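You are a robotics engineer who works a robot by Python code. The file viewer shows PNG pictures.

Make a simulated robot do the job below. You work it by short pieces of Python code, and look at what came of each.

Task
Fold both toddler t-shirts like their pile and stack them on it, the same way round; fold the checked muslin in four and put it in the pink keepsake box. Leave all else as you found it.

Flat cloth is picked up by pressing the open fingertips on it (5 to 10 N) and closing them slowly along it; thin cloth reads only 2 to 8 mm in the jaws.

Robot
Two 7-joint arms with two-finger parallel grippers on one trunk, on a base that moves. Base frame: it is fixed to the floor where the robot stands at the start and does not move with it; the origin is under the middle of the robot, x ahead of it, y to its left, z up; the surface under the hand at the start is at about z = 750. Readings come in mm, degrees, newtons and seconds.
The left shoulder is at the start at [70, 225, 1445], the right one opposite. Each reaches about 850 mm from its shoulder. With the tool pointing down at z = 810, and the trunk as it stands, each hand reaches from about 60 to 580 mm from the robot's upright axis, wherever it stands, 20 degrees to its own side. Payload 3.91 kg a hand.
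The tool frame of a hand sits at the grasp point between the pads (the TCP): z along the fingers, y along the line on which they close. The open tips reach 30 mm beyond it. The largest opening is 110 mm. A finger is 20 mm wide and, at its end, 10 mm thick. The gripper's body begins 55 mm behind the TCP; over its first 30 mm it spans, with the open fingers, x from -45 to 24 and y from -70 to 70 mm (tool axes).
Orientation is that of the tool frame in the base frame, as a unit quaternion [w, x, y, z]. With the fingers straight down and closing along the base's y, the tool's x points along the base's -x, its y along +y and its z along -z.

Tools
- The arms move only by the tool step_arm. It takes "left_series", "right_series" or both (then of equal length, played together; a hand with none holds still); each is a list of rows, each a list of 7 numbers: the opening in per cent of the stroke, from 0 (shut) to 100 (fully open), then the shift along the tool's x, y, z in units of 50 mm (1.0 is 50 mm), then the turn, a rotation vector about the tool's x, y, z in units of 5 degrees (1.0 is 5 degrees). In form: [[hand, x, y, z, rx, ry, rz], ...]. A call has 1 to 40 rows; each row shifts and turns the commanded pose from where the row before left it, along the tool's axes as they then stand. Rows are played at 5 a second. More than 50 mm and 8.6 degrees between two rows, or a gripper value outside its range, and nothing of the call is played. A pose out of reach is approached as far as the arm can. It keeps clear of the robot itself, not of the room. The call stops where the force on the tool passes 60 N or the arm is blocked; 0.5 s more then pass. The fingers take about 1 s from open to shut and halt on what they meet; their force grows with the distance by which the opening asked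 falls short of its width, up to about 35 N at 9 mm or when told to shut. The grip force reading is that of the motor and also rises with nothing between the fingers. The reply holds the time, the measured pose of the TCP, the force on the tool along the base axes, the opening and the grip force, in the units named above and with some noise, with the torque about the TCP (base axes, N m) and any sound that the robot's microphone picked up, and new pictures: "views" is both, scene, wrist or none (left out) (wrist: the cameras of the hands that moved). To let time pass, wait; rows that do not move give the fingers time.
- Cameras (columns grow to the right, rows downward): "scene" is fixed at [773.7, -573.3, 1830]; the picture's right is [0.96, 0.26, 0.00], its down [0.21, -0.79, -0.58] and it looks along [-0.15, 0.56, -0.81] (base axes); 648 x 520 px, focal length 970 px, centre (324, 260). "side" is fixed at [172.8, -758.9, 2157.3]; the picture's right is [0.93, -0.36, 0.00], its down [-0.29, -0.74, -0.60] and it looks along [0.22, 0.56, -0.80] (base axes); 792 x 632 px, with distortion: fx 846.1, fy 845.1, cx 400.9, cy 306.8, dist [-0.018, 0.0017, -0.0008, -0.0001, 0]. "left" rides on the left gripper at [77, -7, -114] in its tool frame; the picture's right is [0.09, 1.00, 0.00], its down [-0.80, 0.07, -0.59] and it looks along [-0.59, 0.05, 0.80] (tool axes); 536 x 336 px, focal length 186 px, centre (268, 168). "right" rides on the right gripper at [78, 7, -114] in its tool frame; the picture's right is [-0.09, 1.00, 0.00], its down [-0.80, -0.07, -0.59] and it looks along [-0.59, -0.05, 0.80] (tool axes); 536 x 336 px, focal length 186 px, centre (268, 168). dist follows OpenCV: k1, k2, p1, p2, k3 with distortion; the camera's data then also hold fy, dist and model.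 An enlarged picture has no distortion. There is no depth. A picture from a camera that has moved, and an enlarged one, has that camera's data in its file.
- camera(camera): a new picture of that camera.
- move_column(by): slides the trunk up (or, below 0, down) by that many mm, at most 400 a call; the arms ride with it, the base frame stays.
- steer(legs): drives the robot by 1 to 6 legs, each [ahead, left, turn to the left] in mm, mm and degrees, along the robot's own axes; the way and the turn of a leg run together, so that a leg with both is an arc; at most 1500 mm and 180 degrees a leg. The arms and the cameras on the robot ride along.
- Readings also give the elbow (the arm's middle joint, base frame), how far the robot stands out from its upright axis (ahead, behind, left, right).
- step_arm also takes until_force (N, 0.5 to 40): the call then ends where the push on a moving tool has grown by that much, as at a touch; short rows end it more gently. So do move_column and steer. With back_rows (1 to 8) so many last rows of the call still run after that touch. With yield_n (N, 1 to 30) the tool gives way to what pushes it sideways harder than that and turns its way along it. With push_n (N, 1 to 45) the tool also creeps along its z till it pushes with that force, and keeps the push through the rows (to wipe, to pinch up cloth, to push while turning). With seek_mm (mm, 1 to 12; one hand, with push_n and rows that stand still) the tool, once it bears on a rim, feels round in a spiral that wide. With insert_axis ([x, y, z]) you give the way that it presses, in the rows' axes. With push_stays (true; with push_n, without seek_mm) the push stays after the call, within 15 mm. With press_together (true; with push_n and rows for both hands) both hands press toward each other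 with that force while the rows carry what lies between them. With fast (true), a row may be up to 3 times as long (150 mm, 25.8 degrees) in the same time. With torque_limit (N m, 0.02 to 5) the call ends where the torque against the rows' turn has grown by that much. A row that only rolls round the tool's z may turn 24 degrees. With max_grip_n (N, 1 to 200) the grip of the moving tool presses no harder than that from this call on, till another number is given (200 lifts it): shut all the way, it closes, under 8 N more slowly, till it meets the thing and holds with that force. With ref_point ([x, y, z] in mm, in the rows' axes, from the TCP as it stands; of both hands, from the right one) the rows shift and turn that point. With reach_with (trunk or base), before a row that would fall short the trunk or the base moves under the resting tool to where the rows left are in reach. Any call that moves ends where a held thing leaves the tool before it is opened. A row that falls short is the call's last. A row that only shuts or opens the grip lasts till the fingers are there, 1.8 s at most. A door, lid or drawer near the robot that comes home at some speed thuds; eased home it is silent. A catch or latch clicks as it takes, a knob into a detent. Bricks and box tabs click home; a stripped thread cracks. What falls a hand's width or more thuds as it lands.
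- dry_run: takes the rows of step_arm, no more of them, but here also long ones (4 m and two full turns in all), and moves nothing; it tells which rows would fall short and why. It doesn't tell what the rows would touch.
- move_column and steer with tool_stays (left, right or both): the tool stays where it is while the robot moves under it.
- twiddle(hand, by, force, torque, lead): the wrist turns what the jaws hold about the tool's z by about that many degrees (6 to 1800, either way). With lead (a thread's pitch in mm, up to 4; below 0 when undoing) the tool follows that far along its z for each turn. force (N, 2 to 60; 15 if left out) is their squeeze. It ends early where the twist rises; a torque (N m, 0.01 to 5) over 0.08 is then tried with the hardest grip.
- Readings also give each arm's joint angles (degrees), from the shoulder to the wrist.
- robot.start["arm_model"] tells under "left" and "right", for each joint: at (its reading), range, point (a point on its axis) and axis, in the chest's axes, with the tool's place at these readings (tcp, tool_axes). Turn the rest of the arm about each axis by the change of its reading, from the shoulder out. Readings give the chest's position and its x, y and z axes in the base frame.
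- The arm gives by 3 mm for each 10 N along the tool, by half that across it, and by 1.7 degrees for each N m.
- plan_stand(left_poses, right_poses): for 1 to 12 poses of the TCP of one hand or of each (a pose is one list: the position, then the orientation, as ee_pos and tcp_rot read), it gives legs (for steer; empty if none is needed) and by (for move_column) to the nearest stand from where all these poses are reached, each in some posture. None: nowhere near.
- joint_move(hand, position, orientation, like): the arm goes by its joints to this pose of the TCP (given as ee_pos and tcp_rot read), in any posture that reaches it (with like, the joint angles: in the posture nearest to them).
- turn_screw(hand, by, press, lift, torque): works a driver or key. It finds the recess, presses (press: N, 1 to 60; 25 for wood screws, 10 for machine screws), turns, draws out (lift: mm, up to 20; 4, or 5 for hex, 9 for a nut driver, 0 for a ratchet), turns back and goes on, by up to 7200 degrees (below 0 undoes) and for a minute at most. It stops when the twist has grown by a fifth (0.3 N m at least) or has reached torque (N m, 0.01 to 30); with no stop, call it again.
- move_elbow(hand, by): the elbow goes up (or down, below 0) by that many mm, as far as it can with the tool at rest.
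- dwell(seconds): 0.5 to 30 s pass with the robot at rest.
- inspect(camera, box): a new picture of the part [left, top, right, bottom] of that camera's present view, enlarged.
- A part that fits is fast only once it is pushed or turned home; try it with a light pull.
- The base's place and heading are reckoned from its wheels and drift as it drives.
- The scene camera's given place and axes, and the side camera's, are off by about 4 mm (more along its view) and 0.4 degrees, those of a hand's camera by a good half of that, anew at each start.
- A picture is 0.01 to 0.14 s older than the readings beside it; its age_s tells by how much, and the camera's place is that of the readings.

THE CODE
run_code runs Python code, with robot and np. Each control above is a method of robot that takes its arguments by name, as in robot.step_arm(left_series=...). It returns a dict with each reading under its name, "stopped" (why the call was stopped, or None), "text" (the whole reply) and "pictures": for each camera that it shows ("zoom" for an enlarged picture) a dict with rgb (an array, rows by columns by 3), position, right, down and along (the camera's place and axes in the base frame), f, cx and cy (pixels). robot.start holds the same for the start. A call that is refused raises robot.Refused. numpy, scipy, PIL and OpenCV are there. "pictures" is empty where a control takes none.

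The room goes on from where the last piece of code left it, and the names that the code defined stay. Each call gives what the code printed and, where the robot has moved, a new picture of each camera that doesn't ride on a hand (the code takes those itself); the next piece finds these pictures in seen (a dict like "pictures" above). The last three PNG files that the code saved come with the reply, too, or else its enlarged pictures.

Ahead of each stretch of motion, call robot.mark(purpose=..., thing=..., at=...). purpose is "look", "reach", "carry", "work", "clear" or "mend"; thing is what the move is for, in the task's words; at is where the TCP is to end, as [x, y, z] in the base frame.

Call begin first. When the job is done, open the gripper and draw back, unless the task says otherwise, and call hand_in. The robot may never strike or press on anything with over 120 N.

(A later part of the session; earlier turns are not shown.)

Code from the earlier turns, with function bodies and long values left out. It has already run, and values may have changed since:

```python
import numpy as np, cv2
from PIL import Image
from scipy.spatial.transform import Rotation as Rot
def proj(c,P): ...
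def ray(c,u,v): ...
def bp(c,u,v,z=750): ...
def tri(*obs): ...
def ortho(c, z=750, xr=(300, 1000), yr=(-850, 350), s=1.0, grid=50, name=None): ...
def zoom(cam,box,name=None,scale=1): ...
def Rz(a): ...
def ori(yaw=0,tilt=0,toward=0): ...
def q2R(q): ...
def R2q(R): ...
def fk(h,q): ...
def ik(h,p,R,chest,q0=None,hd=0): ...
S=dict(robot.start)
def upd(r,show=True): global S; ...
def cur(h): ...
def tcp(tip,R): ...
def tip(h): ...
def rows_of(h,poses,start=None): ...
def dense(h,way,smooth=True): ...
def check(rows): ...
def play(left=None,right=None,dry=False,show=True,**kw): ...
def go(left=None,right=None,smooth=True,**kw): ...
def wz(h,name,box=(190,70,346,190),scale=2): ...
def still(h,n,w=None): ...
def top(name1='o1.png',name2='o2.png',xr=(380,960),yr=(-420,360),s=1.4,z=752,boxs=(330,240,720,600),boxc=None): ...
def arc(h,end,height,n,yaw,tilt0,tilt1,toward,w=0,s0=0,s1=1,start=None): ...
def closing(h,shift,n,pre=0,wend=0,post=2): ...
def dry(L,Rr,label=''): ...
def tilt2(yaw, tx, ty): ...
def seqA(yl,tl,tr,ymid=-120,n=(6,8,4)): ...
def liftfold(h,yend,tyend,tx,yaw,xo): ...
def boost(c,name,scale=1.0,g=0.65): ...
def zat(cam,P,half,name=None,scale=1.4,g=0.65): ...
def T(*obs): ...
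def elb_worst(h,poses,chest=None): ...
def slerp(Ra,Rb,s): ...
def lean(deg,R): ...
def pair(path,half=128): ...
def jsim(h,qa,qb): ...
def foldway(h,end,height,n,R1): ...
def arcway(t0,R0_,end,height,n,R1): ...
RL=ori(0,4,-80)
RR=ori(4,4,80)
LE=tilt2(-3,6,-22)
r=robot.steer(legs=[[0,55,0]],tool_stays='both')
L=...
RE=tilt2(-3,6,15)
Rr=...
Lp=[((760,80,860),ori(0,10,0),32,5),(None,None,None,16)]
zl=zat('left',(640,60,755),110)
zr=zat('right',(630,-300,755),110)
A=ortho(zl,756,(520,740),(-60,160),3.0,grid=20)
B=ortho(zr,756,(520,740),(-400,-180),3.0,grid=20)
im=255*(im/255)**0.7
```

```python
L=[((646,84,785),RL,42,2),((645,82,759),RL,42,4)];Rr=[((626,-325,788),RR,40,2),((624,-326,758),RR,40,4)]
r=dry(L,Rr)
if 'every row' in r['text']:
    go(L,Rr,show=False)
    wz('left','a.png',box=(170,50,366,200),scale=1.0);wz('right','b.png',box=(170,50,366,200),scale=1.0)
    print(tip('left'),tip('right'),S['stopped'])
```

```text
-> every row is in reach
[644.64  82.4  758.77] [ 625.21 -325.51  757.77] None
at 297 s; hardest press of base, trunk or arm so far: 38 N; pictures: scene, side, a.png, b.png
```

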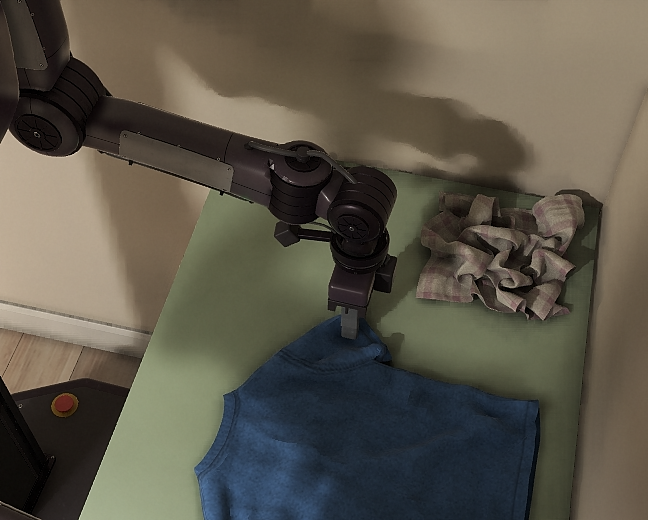

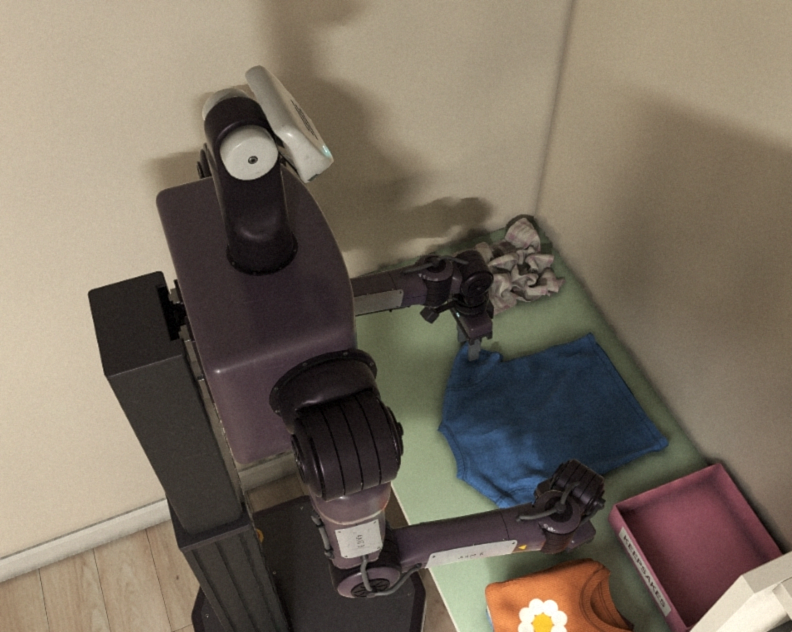

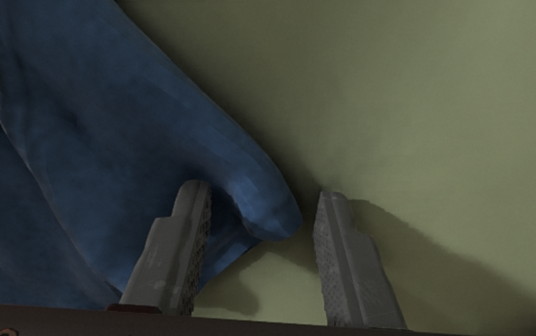

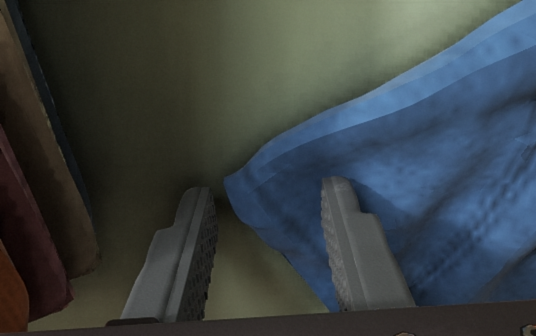

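```python
robot.mark(purpose="work",thing="blue toddler t-shirt left sleeve",at=[636,-124,801])
play(closing('left',(0,-16,0),8,pre=5,post=3),closing('right',(-1,16,0),8,pre=5,post=3),push_n=7)
tl,tr=tip('left'),tip('right');print(tl,tr)
LE=tilt2(-3,6,-16)
L=arcway(tl+[0,0,4],cur('left')[1],(638,-116,776),72,14,LE)
Rr=[(tr+[0,0,8],None,0,2),(None,None,0,12)]
r=dry(L+[((638,-148,780),tilt2(-3,6,-12),22,3)],Rr+[(None,None,0,3)]);print(elb_worst('left',dense('left',L)))
if 'every row' in r['text'] and S['left_gripper_width']>1.2:
    go(L,Rr,smooth=False)
    a,b=top(xr=(380,960),yr=(-420,360),s=1.4)
    wz('left','a.png',box=(60,0,476,260),scale=1.4)
```

```text
t 300.4 stopped: None
  left [645.1  67.3 781.6] z [ 0.01 -0.07 -1.  ] x [-1.    0.   -0.01] F [2.2, 1.6, 6.1] w 2.9 g 35.6 elb [287.0, 96.0, 1041.0] q [-1, -3, -1, 84, -4, -81, 5]
  right [ 624.3 -310.8  781.6] z [ 0.02  0.07 -1.  ] x [-1.   -0.07 -0.02] F [0.4, -3.3, 6.6] w 3.2 g 34.6 elb [277.0, -349.0, 1040.0] q [-3, 2, 2, 85, -36, -79, 29]
  base [205.8, -113.0, 0.0] chest [206.5, -111.8, 1340.4]
   ["left joints allow a turn about the tool's z of: [320.0, -70.0]", "right joints allow a turn about the tool's z of: [140.0, -320.0]", 'hardest press of base, trunk or arm so far: 38 N', 'stops so far: 1']
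[645.52  65.26 751.67] [ 624.89 -308.8   751.67]
 -> every row is in reach
[-9, -10, -7, 0, 10, 24, 41, 61, 82, 102, 123, 142, 158, 173]
t 304.2 stopped: None
  left [ 635.7 -124.2  801.5] z [ 0.08  0.28 -0.96] x [-1.    0.02 -0.08] F [0.7, 0.9, 0.9] w 2.6 g 35.2 elb [381.0, 84.0, 1061.0] q [19, -2, -54, 67, 11, -90, 40]
  right [ 623.8 -310.9  787.2] z [ 0.02  0.07 -1.  ] x [-1.   -0.07 -0.02] F [0.9, -0.5, -0.3] w 3.2 g 34.7 elb [275.0, -346.0, 1040.0] q [-4, 2, 3, 87, -36, -80, 29]
  base [205.8, -113.0, 0.0] chest [208.3, -112.7, 1340.2]
   ["left joints allow a turn about the tool's z of: [340.0, -60.0]", "right joints allow a turn about the tool's z of: [150.0, -280.0]", 'hardest press of base, trunk or arm so far: 38 N', 'stops so far: 1']
at 304 s; hardest press of base, trunk or arm so far: 38 N; pictures: scene, side, o1.png, o2.png, a.png
```

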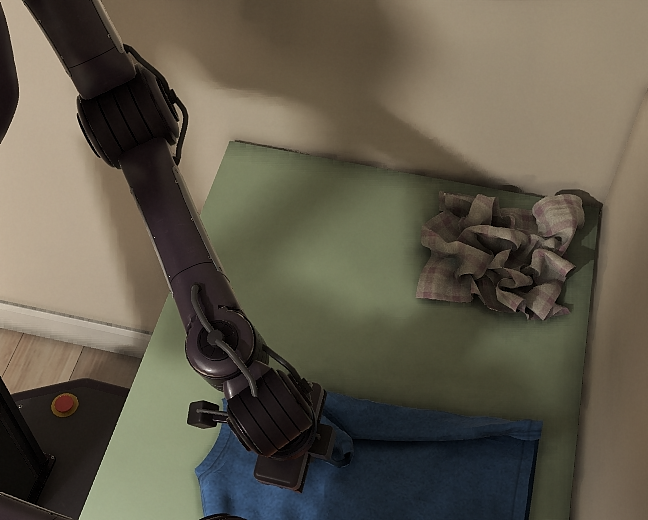

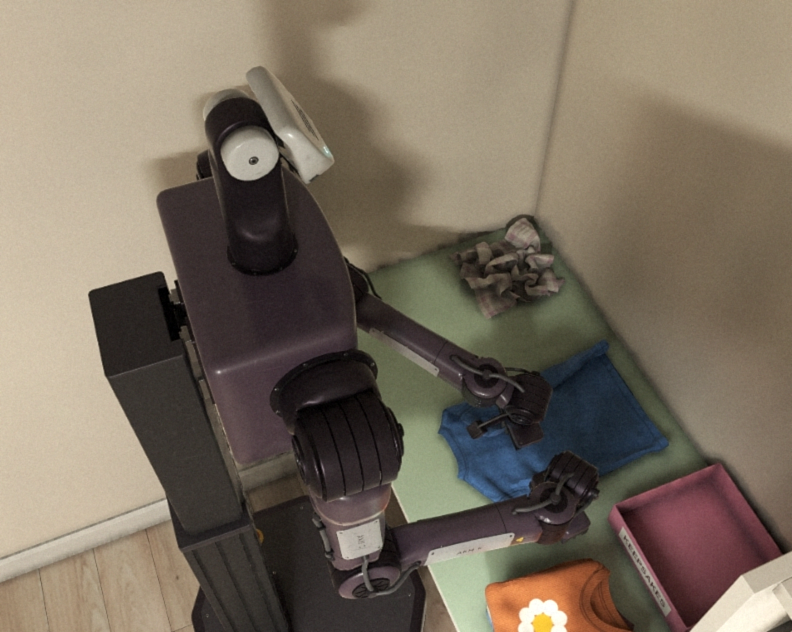

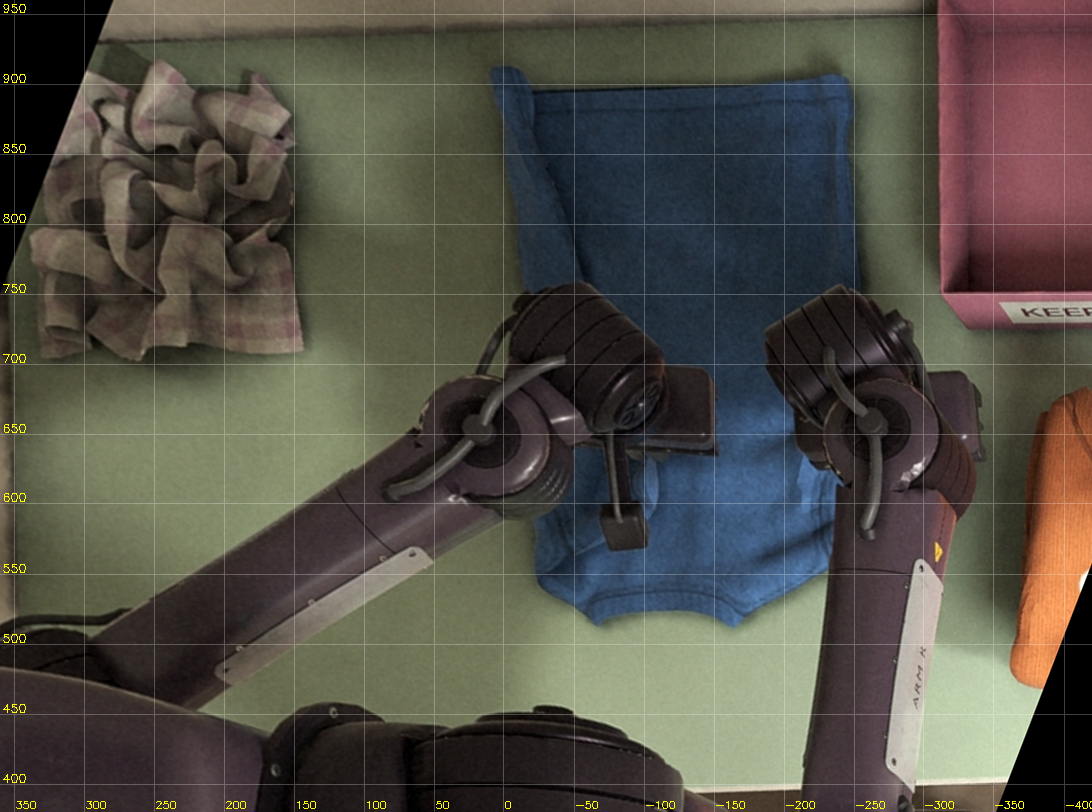

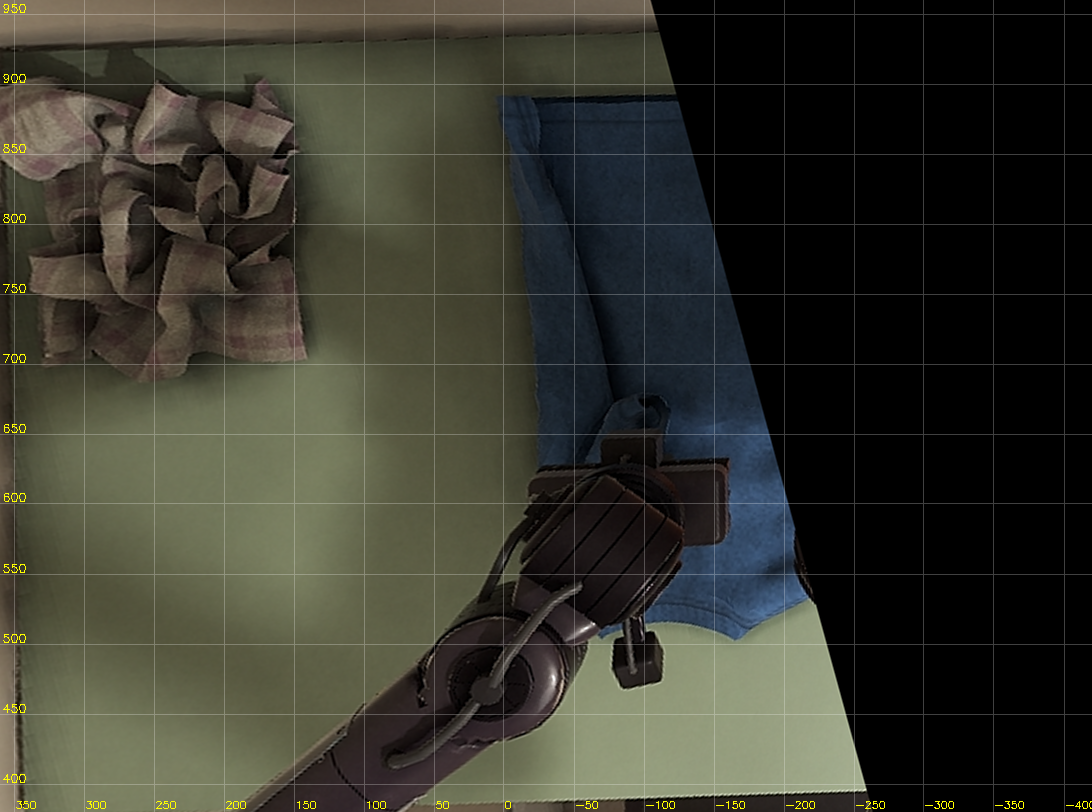

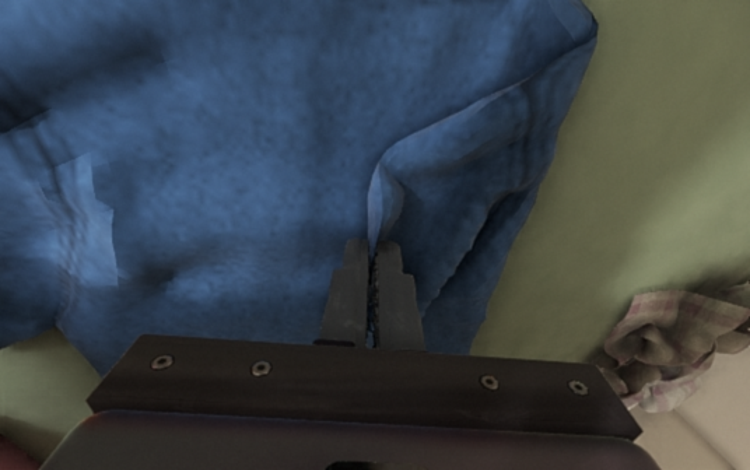

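```python
robot.mark(purpose="clear",thing="blue toddler t-shirt left sleeve",at=[800,-10,880])
L2=tilt2(-3,6,-12)
Lrel=[((638,-124,775),LE,14,3),((638,-148,778),L2,22,4),((642,-152,800),L2,26,2),((690,-110,850),tilt2(-3,8,-5),32,3),((810,-10,860),tilt2(-3,16,0),44,6)]
r=dry(Lrel,None);print(elb_worst('left',dense('left',Lrel)))
if 'every row' in r['text']:
    go(Lrel,None)
    a,b=top(xr=(380,960),yr=(-420,360),s=1.4)
    zat('left',(860,-20,765),110,'a.png',1.6)
```

```text
-> every row is in reach
[176, 179, 182, 182, 184, 185, 185, 185, 180, 160, 138, 119, 107, 97, 89, 82, 76, 72]
t 308.5 stopped: None
  left [801.9  -9.4 888.6] z [ 0.28  0.02 -0.96] x [-0.96 -0.01 -0.28] F [0.4, 1.6, 0.3] w 42.6 g 0.0 elb [404.0, 102.0, 1069.0] q [22, -1, -20, 73, 0, -79, 20]
  right [ 624.  -310.5  787.2] z [ 0.02  0.07 -1.  ] x [-1.   -0.07 -0.02] F [0.9, -0.5, -0.3] w 3.2 g 34.5 elb [274.0, -346.0, 1040.0] q [-4, 2, 3, 87, -36, -80, 29]
  base [205.8, -112.9, 0.0] chest [209.2, -112.0, 1340.2]
   ["left joints allow a turn about the tool's z of: [330.0, -70.0]", 'hardest press of base, trunk or arm so far: 38 N', 'stops so far: 1']
at 308 s; hardest press of base, trunk or arm so far: 38 N; pictures: scene, side, o1.png, o2.png, a.png
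```

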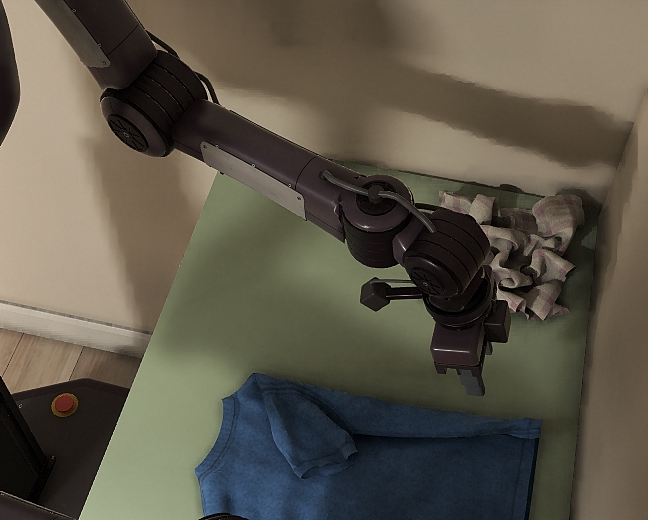

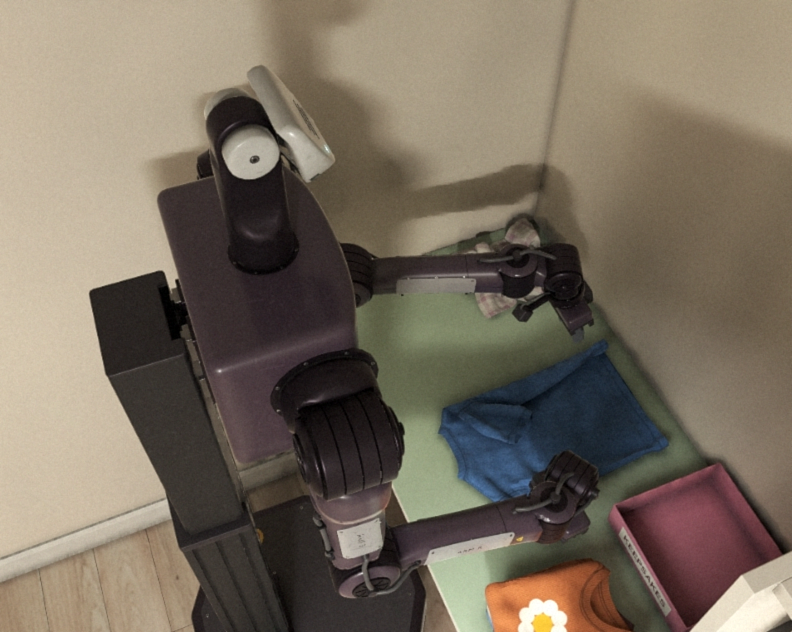

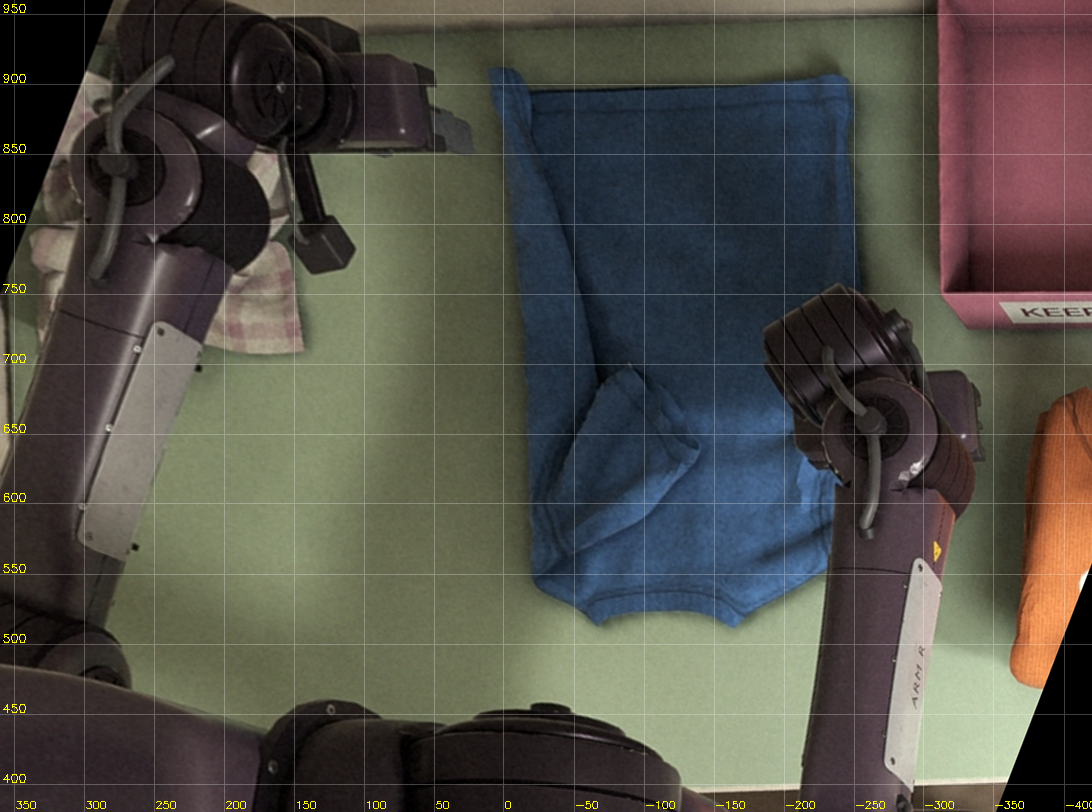

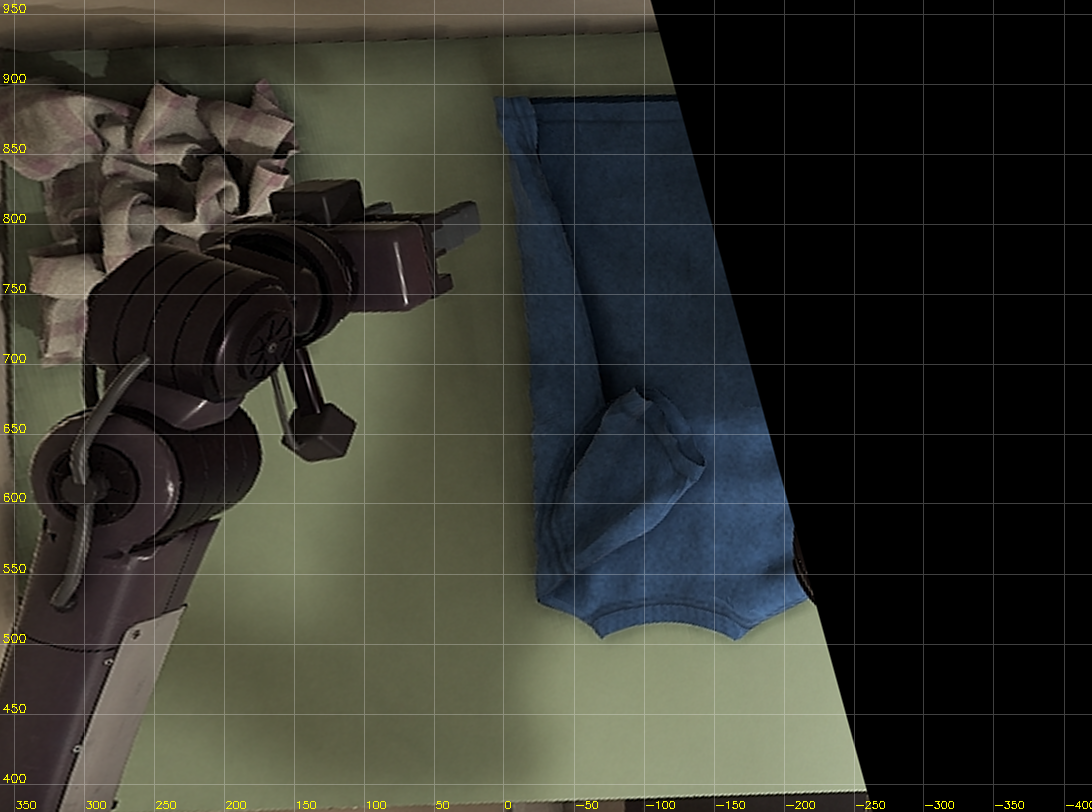

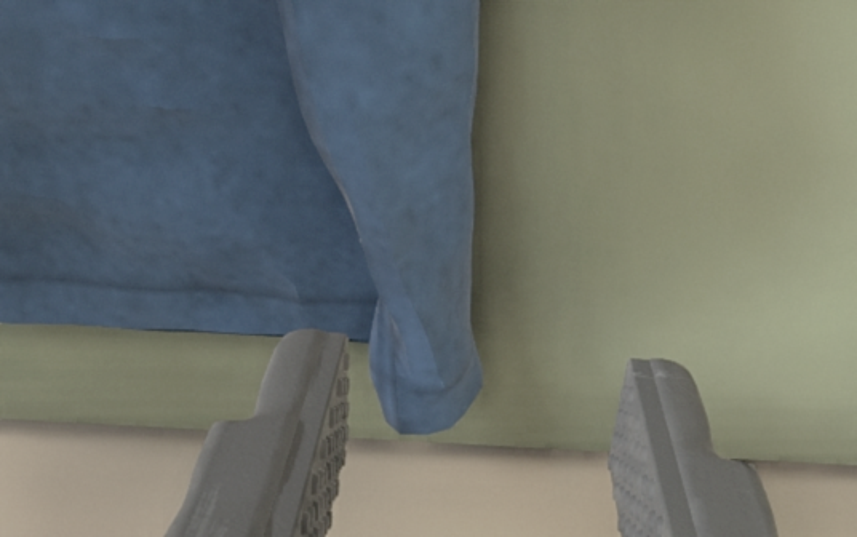

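```python
RE=tilt2(-3,6,15)
tr=tip('right')
Rr=arcway(tr,cur('right')[1],(626,-84,784),85,15,RE)
Lp=[((770,105,865),tilt2(-3,14,0),32,6),(None,None,None,9)]
r=dry(Lp+[(None,None,None,3)],Rr+[((626,-52,790),RE,22,3)]);print(elb_worst('left',dense('left',Lp))[:7],elb_worst('right',dense('right',Rr)))
if 'every row' in r['text']:
    robot.mark(purpose="work",thing="blue toddler t-shirt right sleeve",at=[623,-76,812])
    go(Lp,Rr,smooth=False)
    a,b=top(xr=(380,960),yr=(-420,360),s=1.4)
    wz('right','a.png',box=(60,0,476,260),scale=1.4)
```

```text
-> every row is in reach
[53, 37, 22, 7, -7, -17, -20] [53, 51, 53, 59, 68, 82, 100, 120, 142, 165, 188, 209, 229, 245, 260]
t 312.5 stopped: None
  left [762.9 104.3 894.2] z [ 0.25  0.01 -0.97] x [-0.97  0.   -0.25] F [1.9, 0.7, 0.4] w 31.6 g 0.2 elb [354.0, 121.0, 1051.0] q [12, 2, -1, 86, -9, -84, 10]
  right [623.2 -76.4 813.2] z [ 0.11 -0.25 -0.96] x [-0.99 -0.03 -0.11] F [-0.8, 0.3, 2.3] w 3.2 g 34.8 elb [384.0, -310.0, 1062.0] q [19, -2, -53, 70, -16, -90, 66]
  base [205.8, -113.0, 0.0] chest [209.0, -110.4, 1340.2]
   ["left joints allow a turn about the tool's z of: [290.0, -130.0]", "right joints allow a turn about the tool's z of: [120.0, -340.0]", 'hardest press of base, trunk or arm so far: 38 N', 'stops so far: 1']
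at 313 s; hardest press of base, trunk or arm so far: 38 N; pictures: scene, side, o1.png, o2.png, a.png
```

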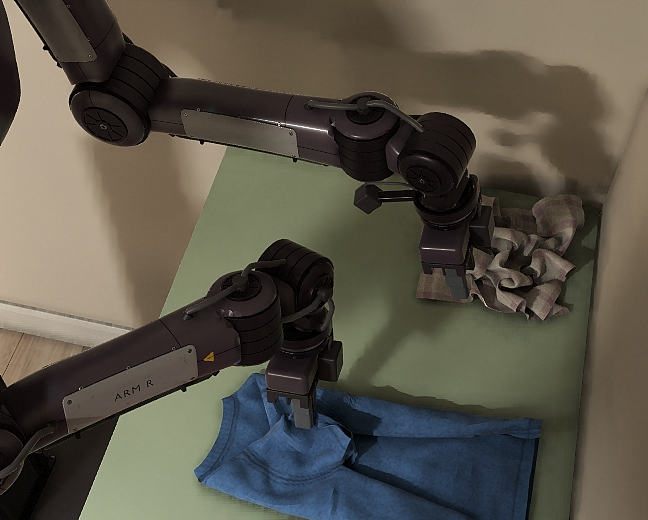

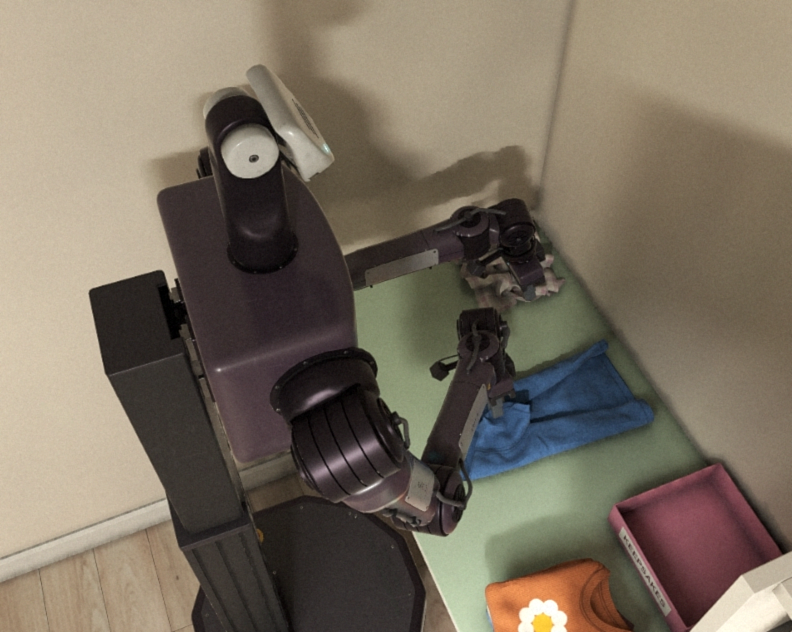

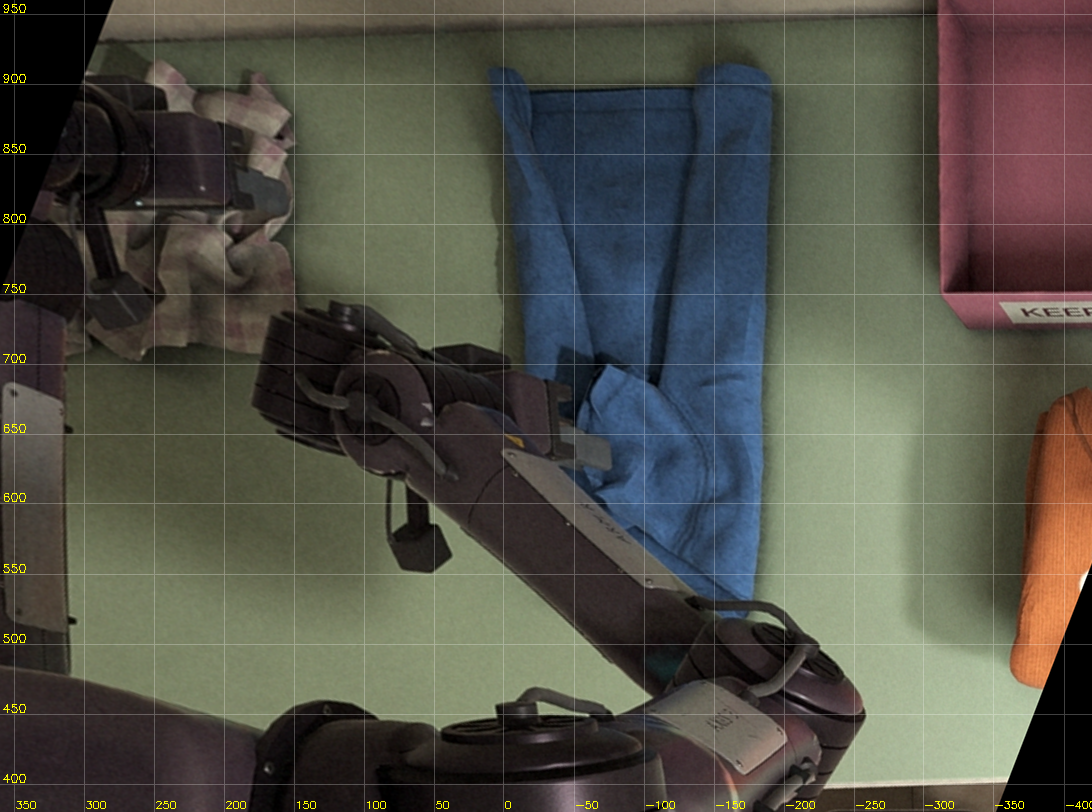

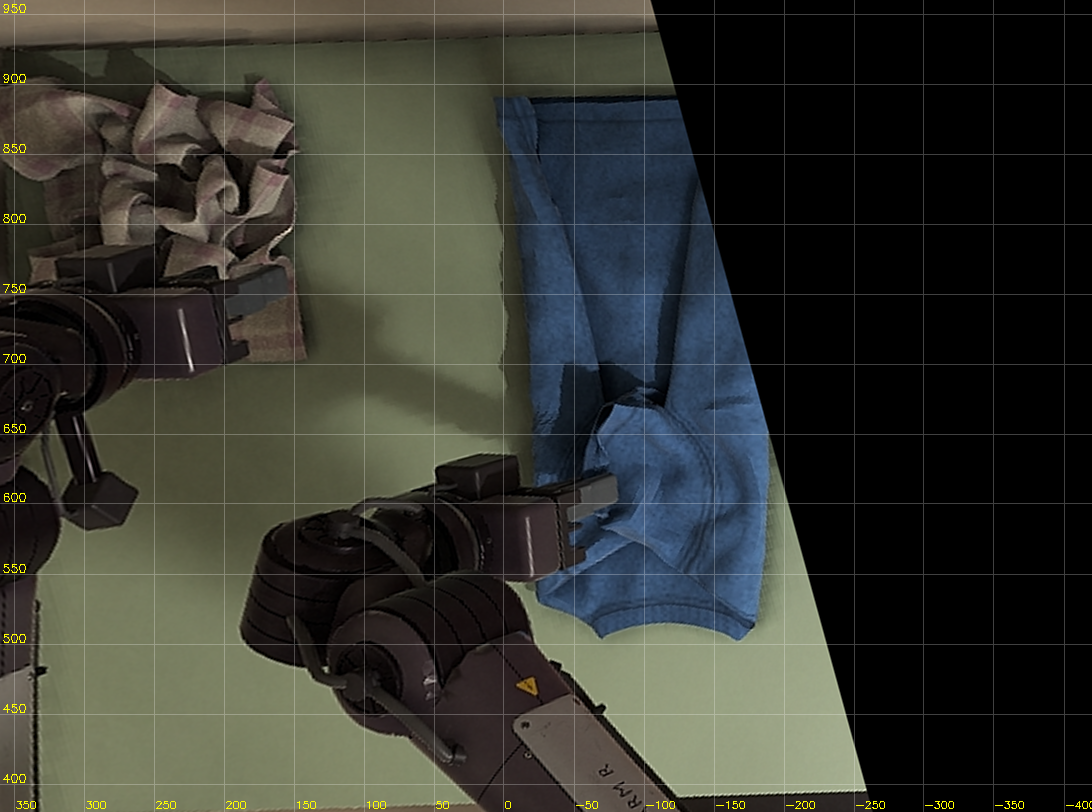

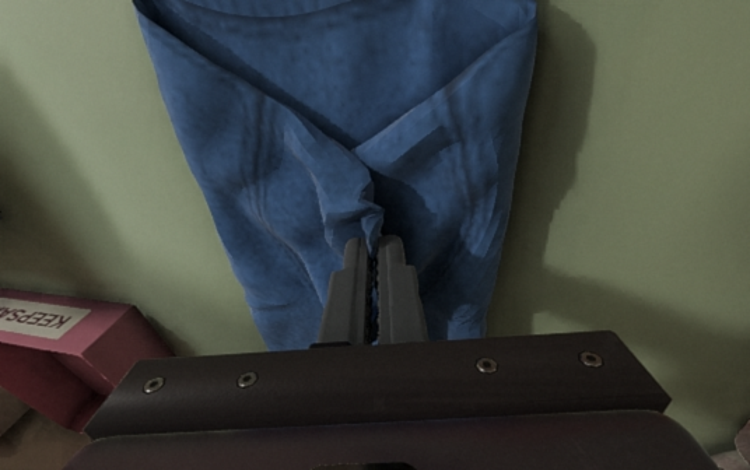

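```python
print(tip('right'),tip('left'))
robot.mark(purpose="work",thing="blue toddler t-shirt right sleeve",at=[612,-92,812])
go(None,[((615,-100,783),RE,0,4)])
a,b=top(xr=(380,960),yr=(-420,360),s=1.4)
```

```text
[626.59 -83.86 784.34] [770.28 104.48 865.12]
t 314.4 stopped: None
  left [762.8 104.3 894.3] z [ 0.25  0.01 -0.97] x [-0.97  0.   -0.25] F [1.8, 0.9, 0.4] w 31.6 g 0.0 elb [354.0, 121.0, 1051.0] q [12, 2, -1, 86, -9, -84, 10]
  right [611.1 -92.7 812.1] z [ 0.12 -0.25 -0.96] x [-0.99 -0.03 -0.11] F [-0.1, -0.1, 0.9] w 3.2 g 34.9 elb [373.0, -327.0, 1057.0] q [17, 1, -54, 75, -16, -91, 66]
  base [205.8, -113.0, 0.0] chest [208.8, -110.5, 1340.2]
   ["right joints allow a turn about the tool's z of: [160.0, -350.0]", 'hardest press of base, trunk or arm so far: 38 N', 'stops so far: 1']
at 314 s; hardest press of base, trunk or arm so far: 38 N; pictures: scene, side, o1.png, o2.png
```

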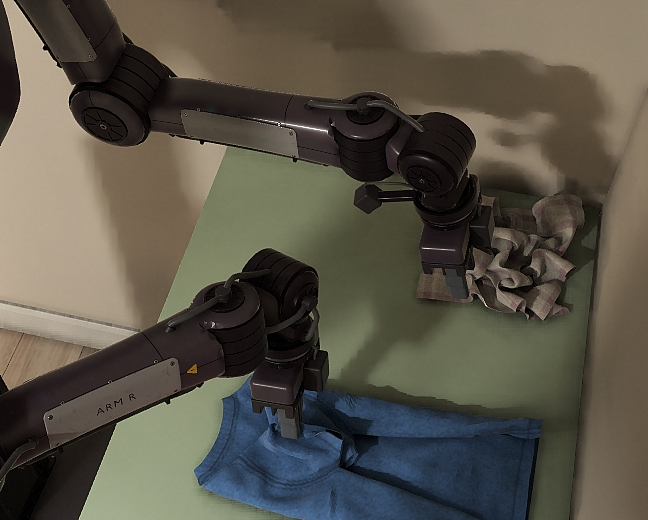

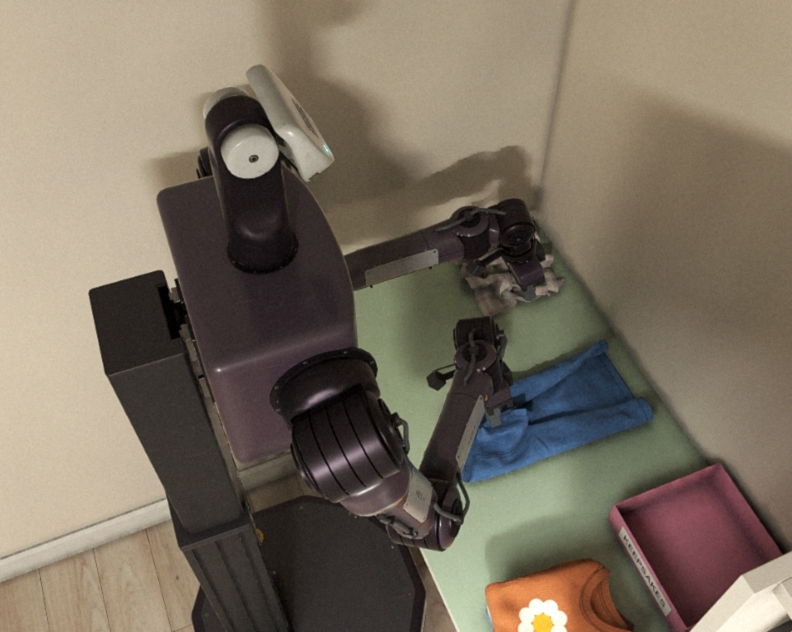

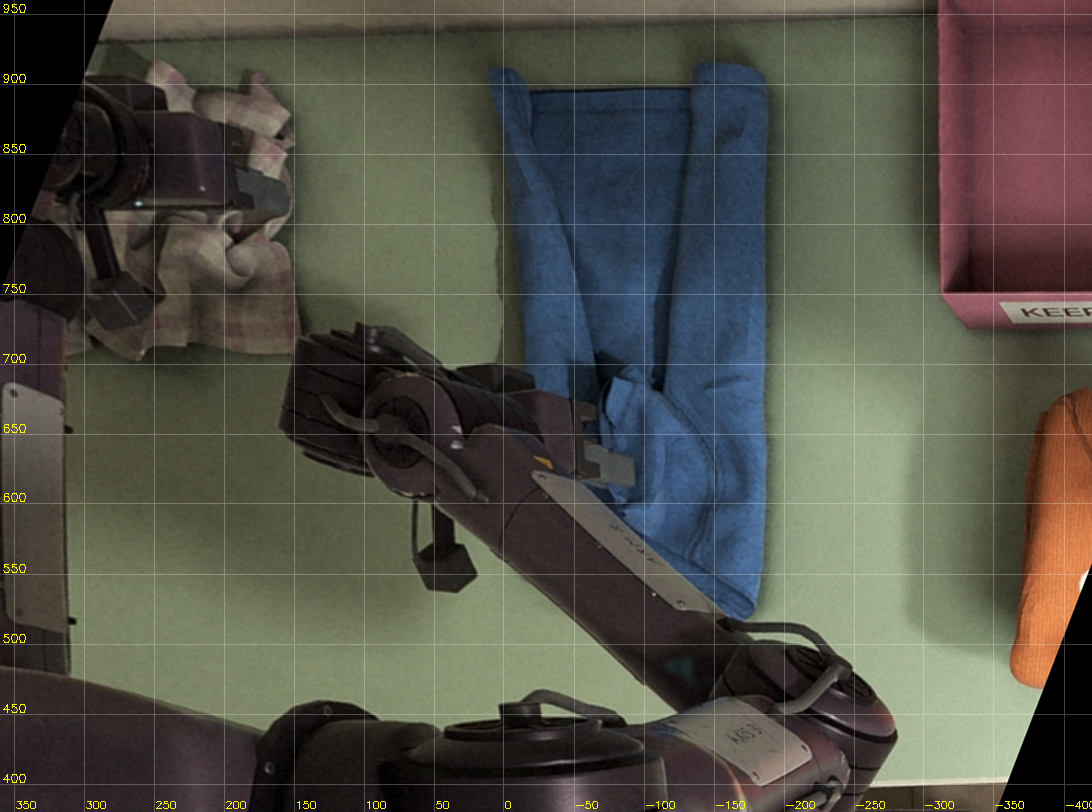

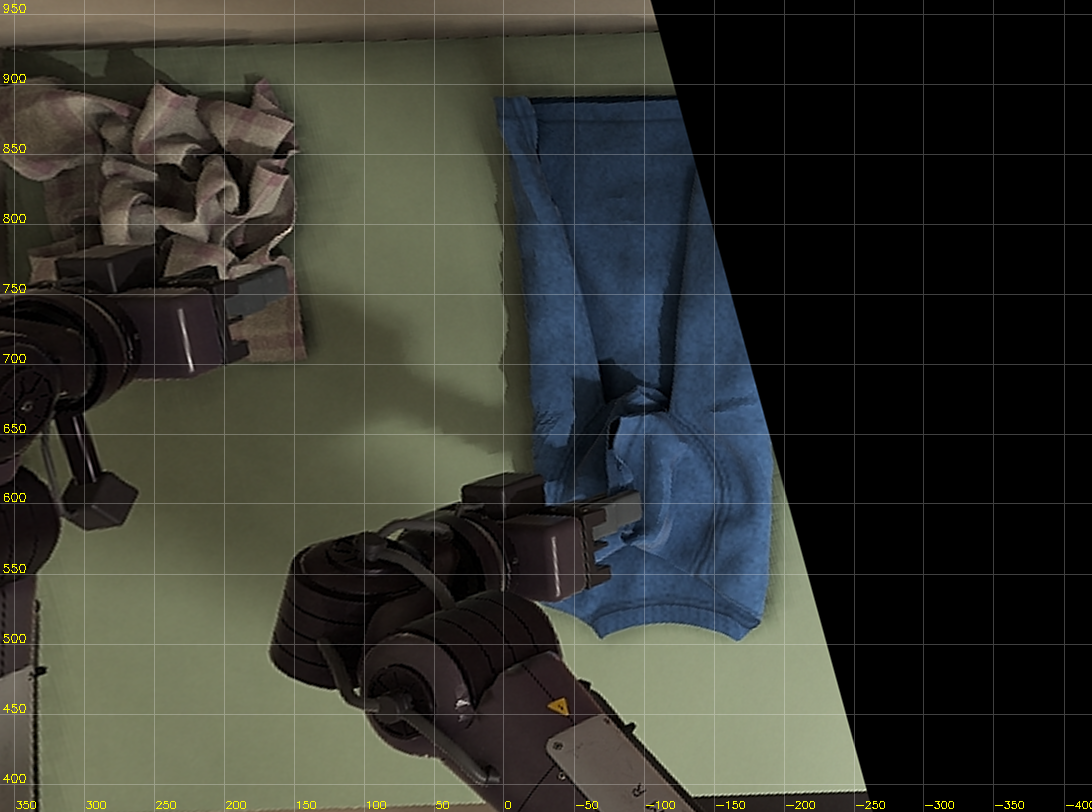

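```python
robot.mark(purpose="clear",thing="blue toddler t-shirt right sleeve",at=[780,-100,900])
RG=tilt2(-3,12,-32)
Rrel=[((615,-94,786),RE,14,3),((617,-66,791),tilt2(-3,6,12),22,4),((622,-62,812),tilt2(-3,6,10),26,2),((680,-75,870),tilt2(-3,10,-4),28,3),((815,-80,905),tilt2(-3,14,-28),30,6)]
r=dry(None,Rrel)
if 'every row' in r['text']:
    go(None,Rrel)
    robot.mark(purpose="reach",thing="blue toddler t-shirt left hem corner",at=[808,-94,846])
    r=robot.move_column(by=-85,tool_stays='left');upd(r,True)
    print(tip('left'),tip('right'))
    a,b=top(xr=(380,960),yr=(-420,360),s=1.4)
    zr=zat('right',(860,-30,770),90,'a.png',1.6)
```

```text
-> every row is in reach
t 319.0 stopped: None
  left [762.7 104.6 894.7] z [ 0.25  0.01 -0.97] x [-0.97  0.   -0.25] F [1.7, 0.3, 0.1] w 31.6 g 0.0 elb [354.0, 121.0, 1051.0] q [11, 2, -1, 87, -9, -84, 10]
  right [808.7 -93.6 931.4] z [ 0.22  0.47 -0.86] x [-0.98  0.1  -0.19] F [0.0, -2.0, 1.6] w 29.3 g 0.0 elb [443.0, -284.0, 1098.0] q [31, -10, -2, 60, -53, -66, 62]
  base [205.8, -113.0, 0.0] chest [209.6, -110.7, 1340.4]
   ["right joints allow a turn about the tool's z of: [10.0, -350.0]", 'hardest press of base, trunk or arm so far: 38 N', 'stops so far: 1']
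t 320.7 stopped: None
  left [763.4 104.3 895.3] z [ 0.25  0.01 -0.97] x [-0.97  0.   -0.25] F [0.6, 2.4, 0.3] w 31.6 g 0.1 elb [366.0, 111.0, 983.0] q [14, 0, 1, 95, -11, -95, 10]
  right [808.7 -94.2 860.6] z [ 0.22  0.47 -0.86] x [-0.98  0.1  -0.19] F [0.8, -2.1, 3.9] w 29.3 g 0.0 elb [444.0, -285.0, 1026.9] q [31, -10, -2, 60, -54, -66, 63]
  base [205.8, -113.0, 0.0] chest [209.6, -110.7, 1269.4]
[770.78 104.48 866.22] [815.18 -80.13 834.91]
at 321 s; hardest press of base, trunk or arm so far: 38 N; pictures: scene, side, o1.png, o2.png, a.png
```

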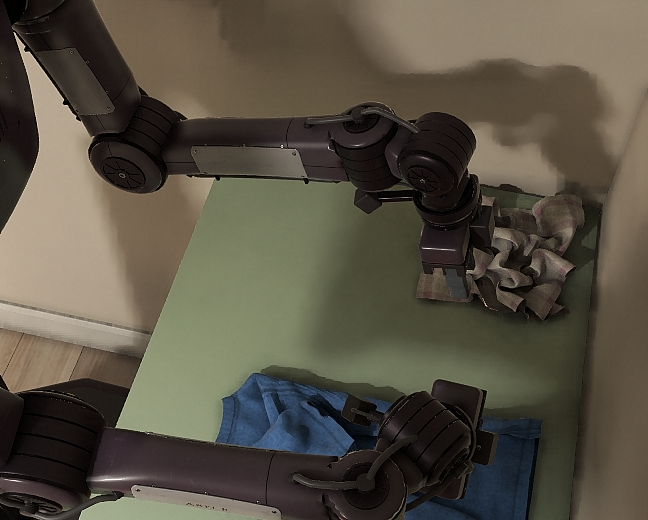

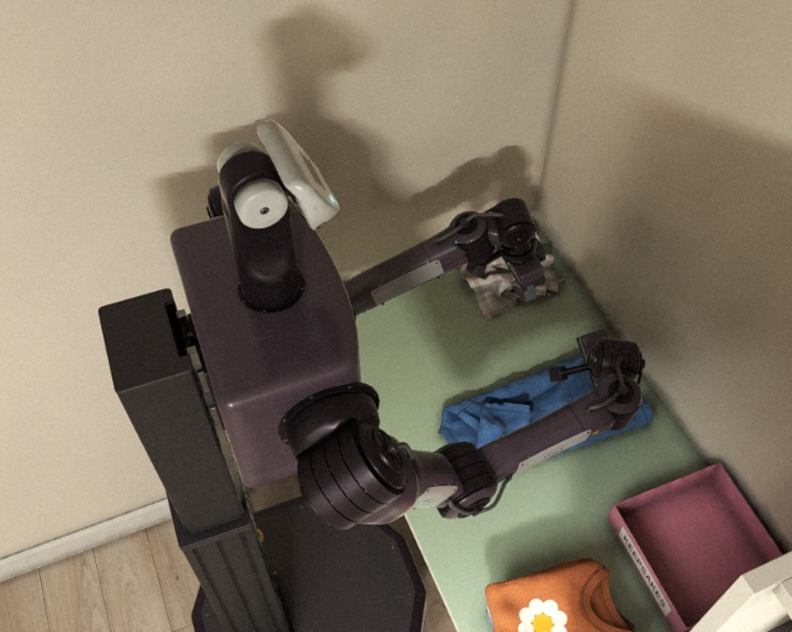

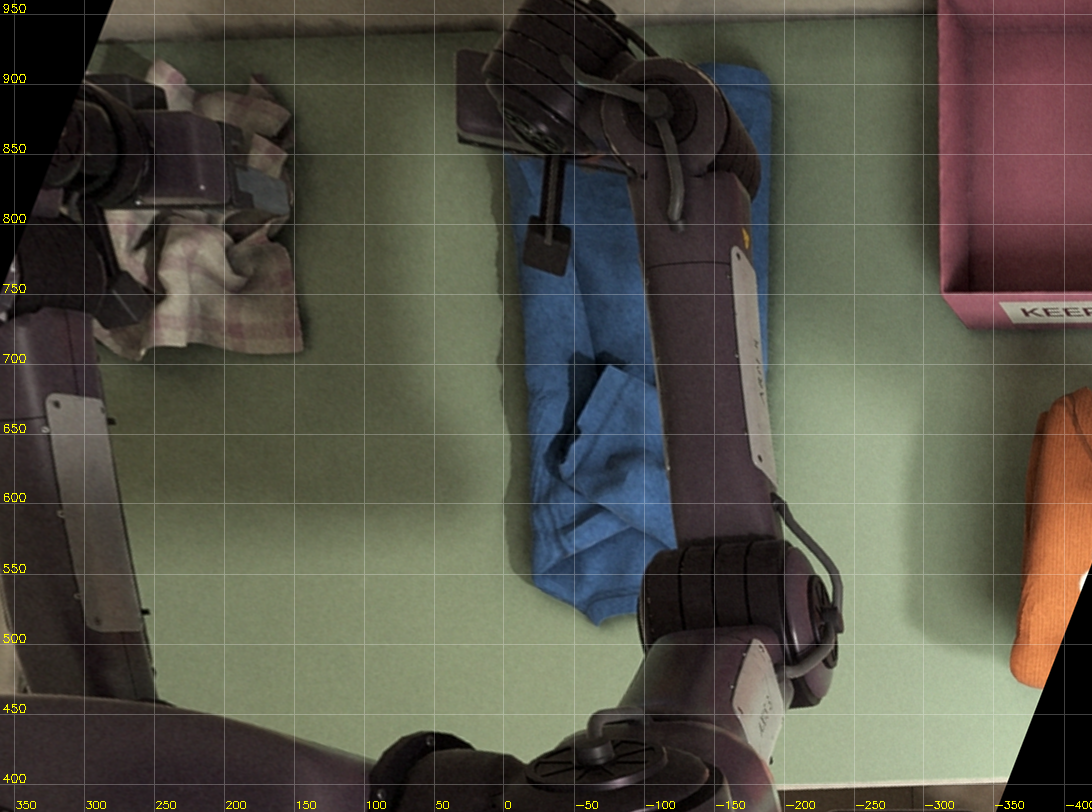

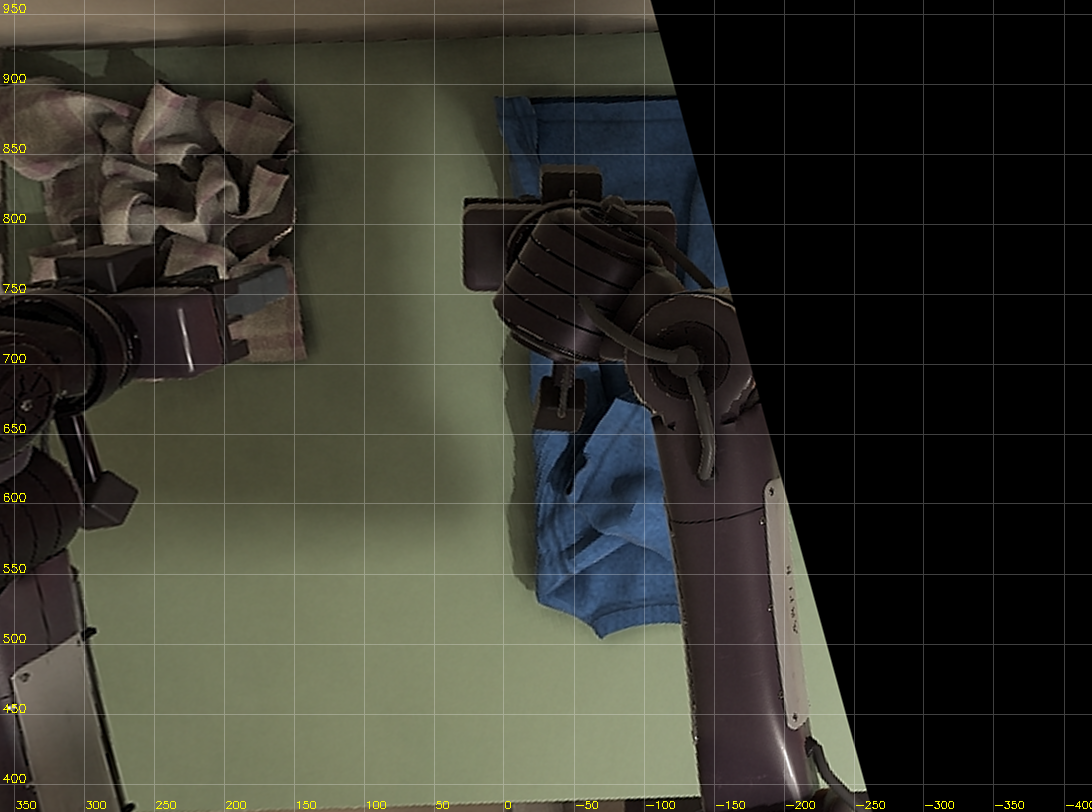

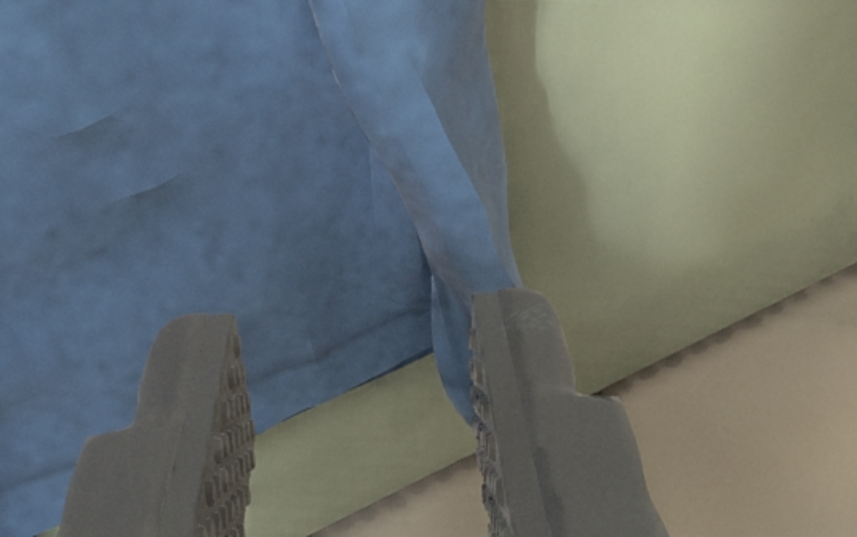

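```python
sc=zat('scene',(870,-20,770),60,'a.png',1.4,g=0.55)
lw=robot.camera(camera='left')['pictures']['left']
print(proj(lw,(880,-20,780)))
zl=zat('left',(870,-20,770),70,'b.png',1.6,g=0.55)
zr=zat('right',(870,-20,770),60,'c.png',1.6,g=0.55)
for nm,c in (('scene',sc),('left',zl),('right',zr)):
    print(nm,np.round(c['position']),[ (np.array(proj(c,P))*c['sc']).round().tolist() for P in [(893,-33,779),(893,-5,765),(893,-15,795),(893,-33,756)]])
```

```text
[184.36 150.22]
scene [ 774. -573. 1830.] [[631.0, 469.0], [641.0, 328.0], [673.0, 294.0], [599.0, 543.0]]
left [660.  97. 987.] [[376.0, 401.0], [564.0, 355.0], [456.0, 479.0], [417.0, 308.0]]
right [ 708. -135.  947.] [[394.0, 464.0], [499.0, 341.0], [562.0, 478.0], [313.0, 378.0]]
at 321 s; hardest press of base, trunk or arm so far: 38 N; pictures: a.png, b.png, c.png
```

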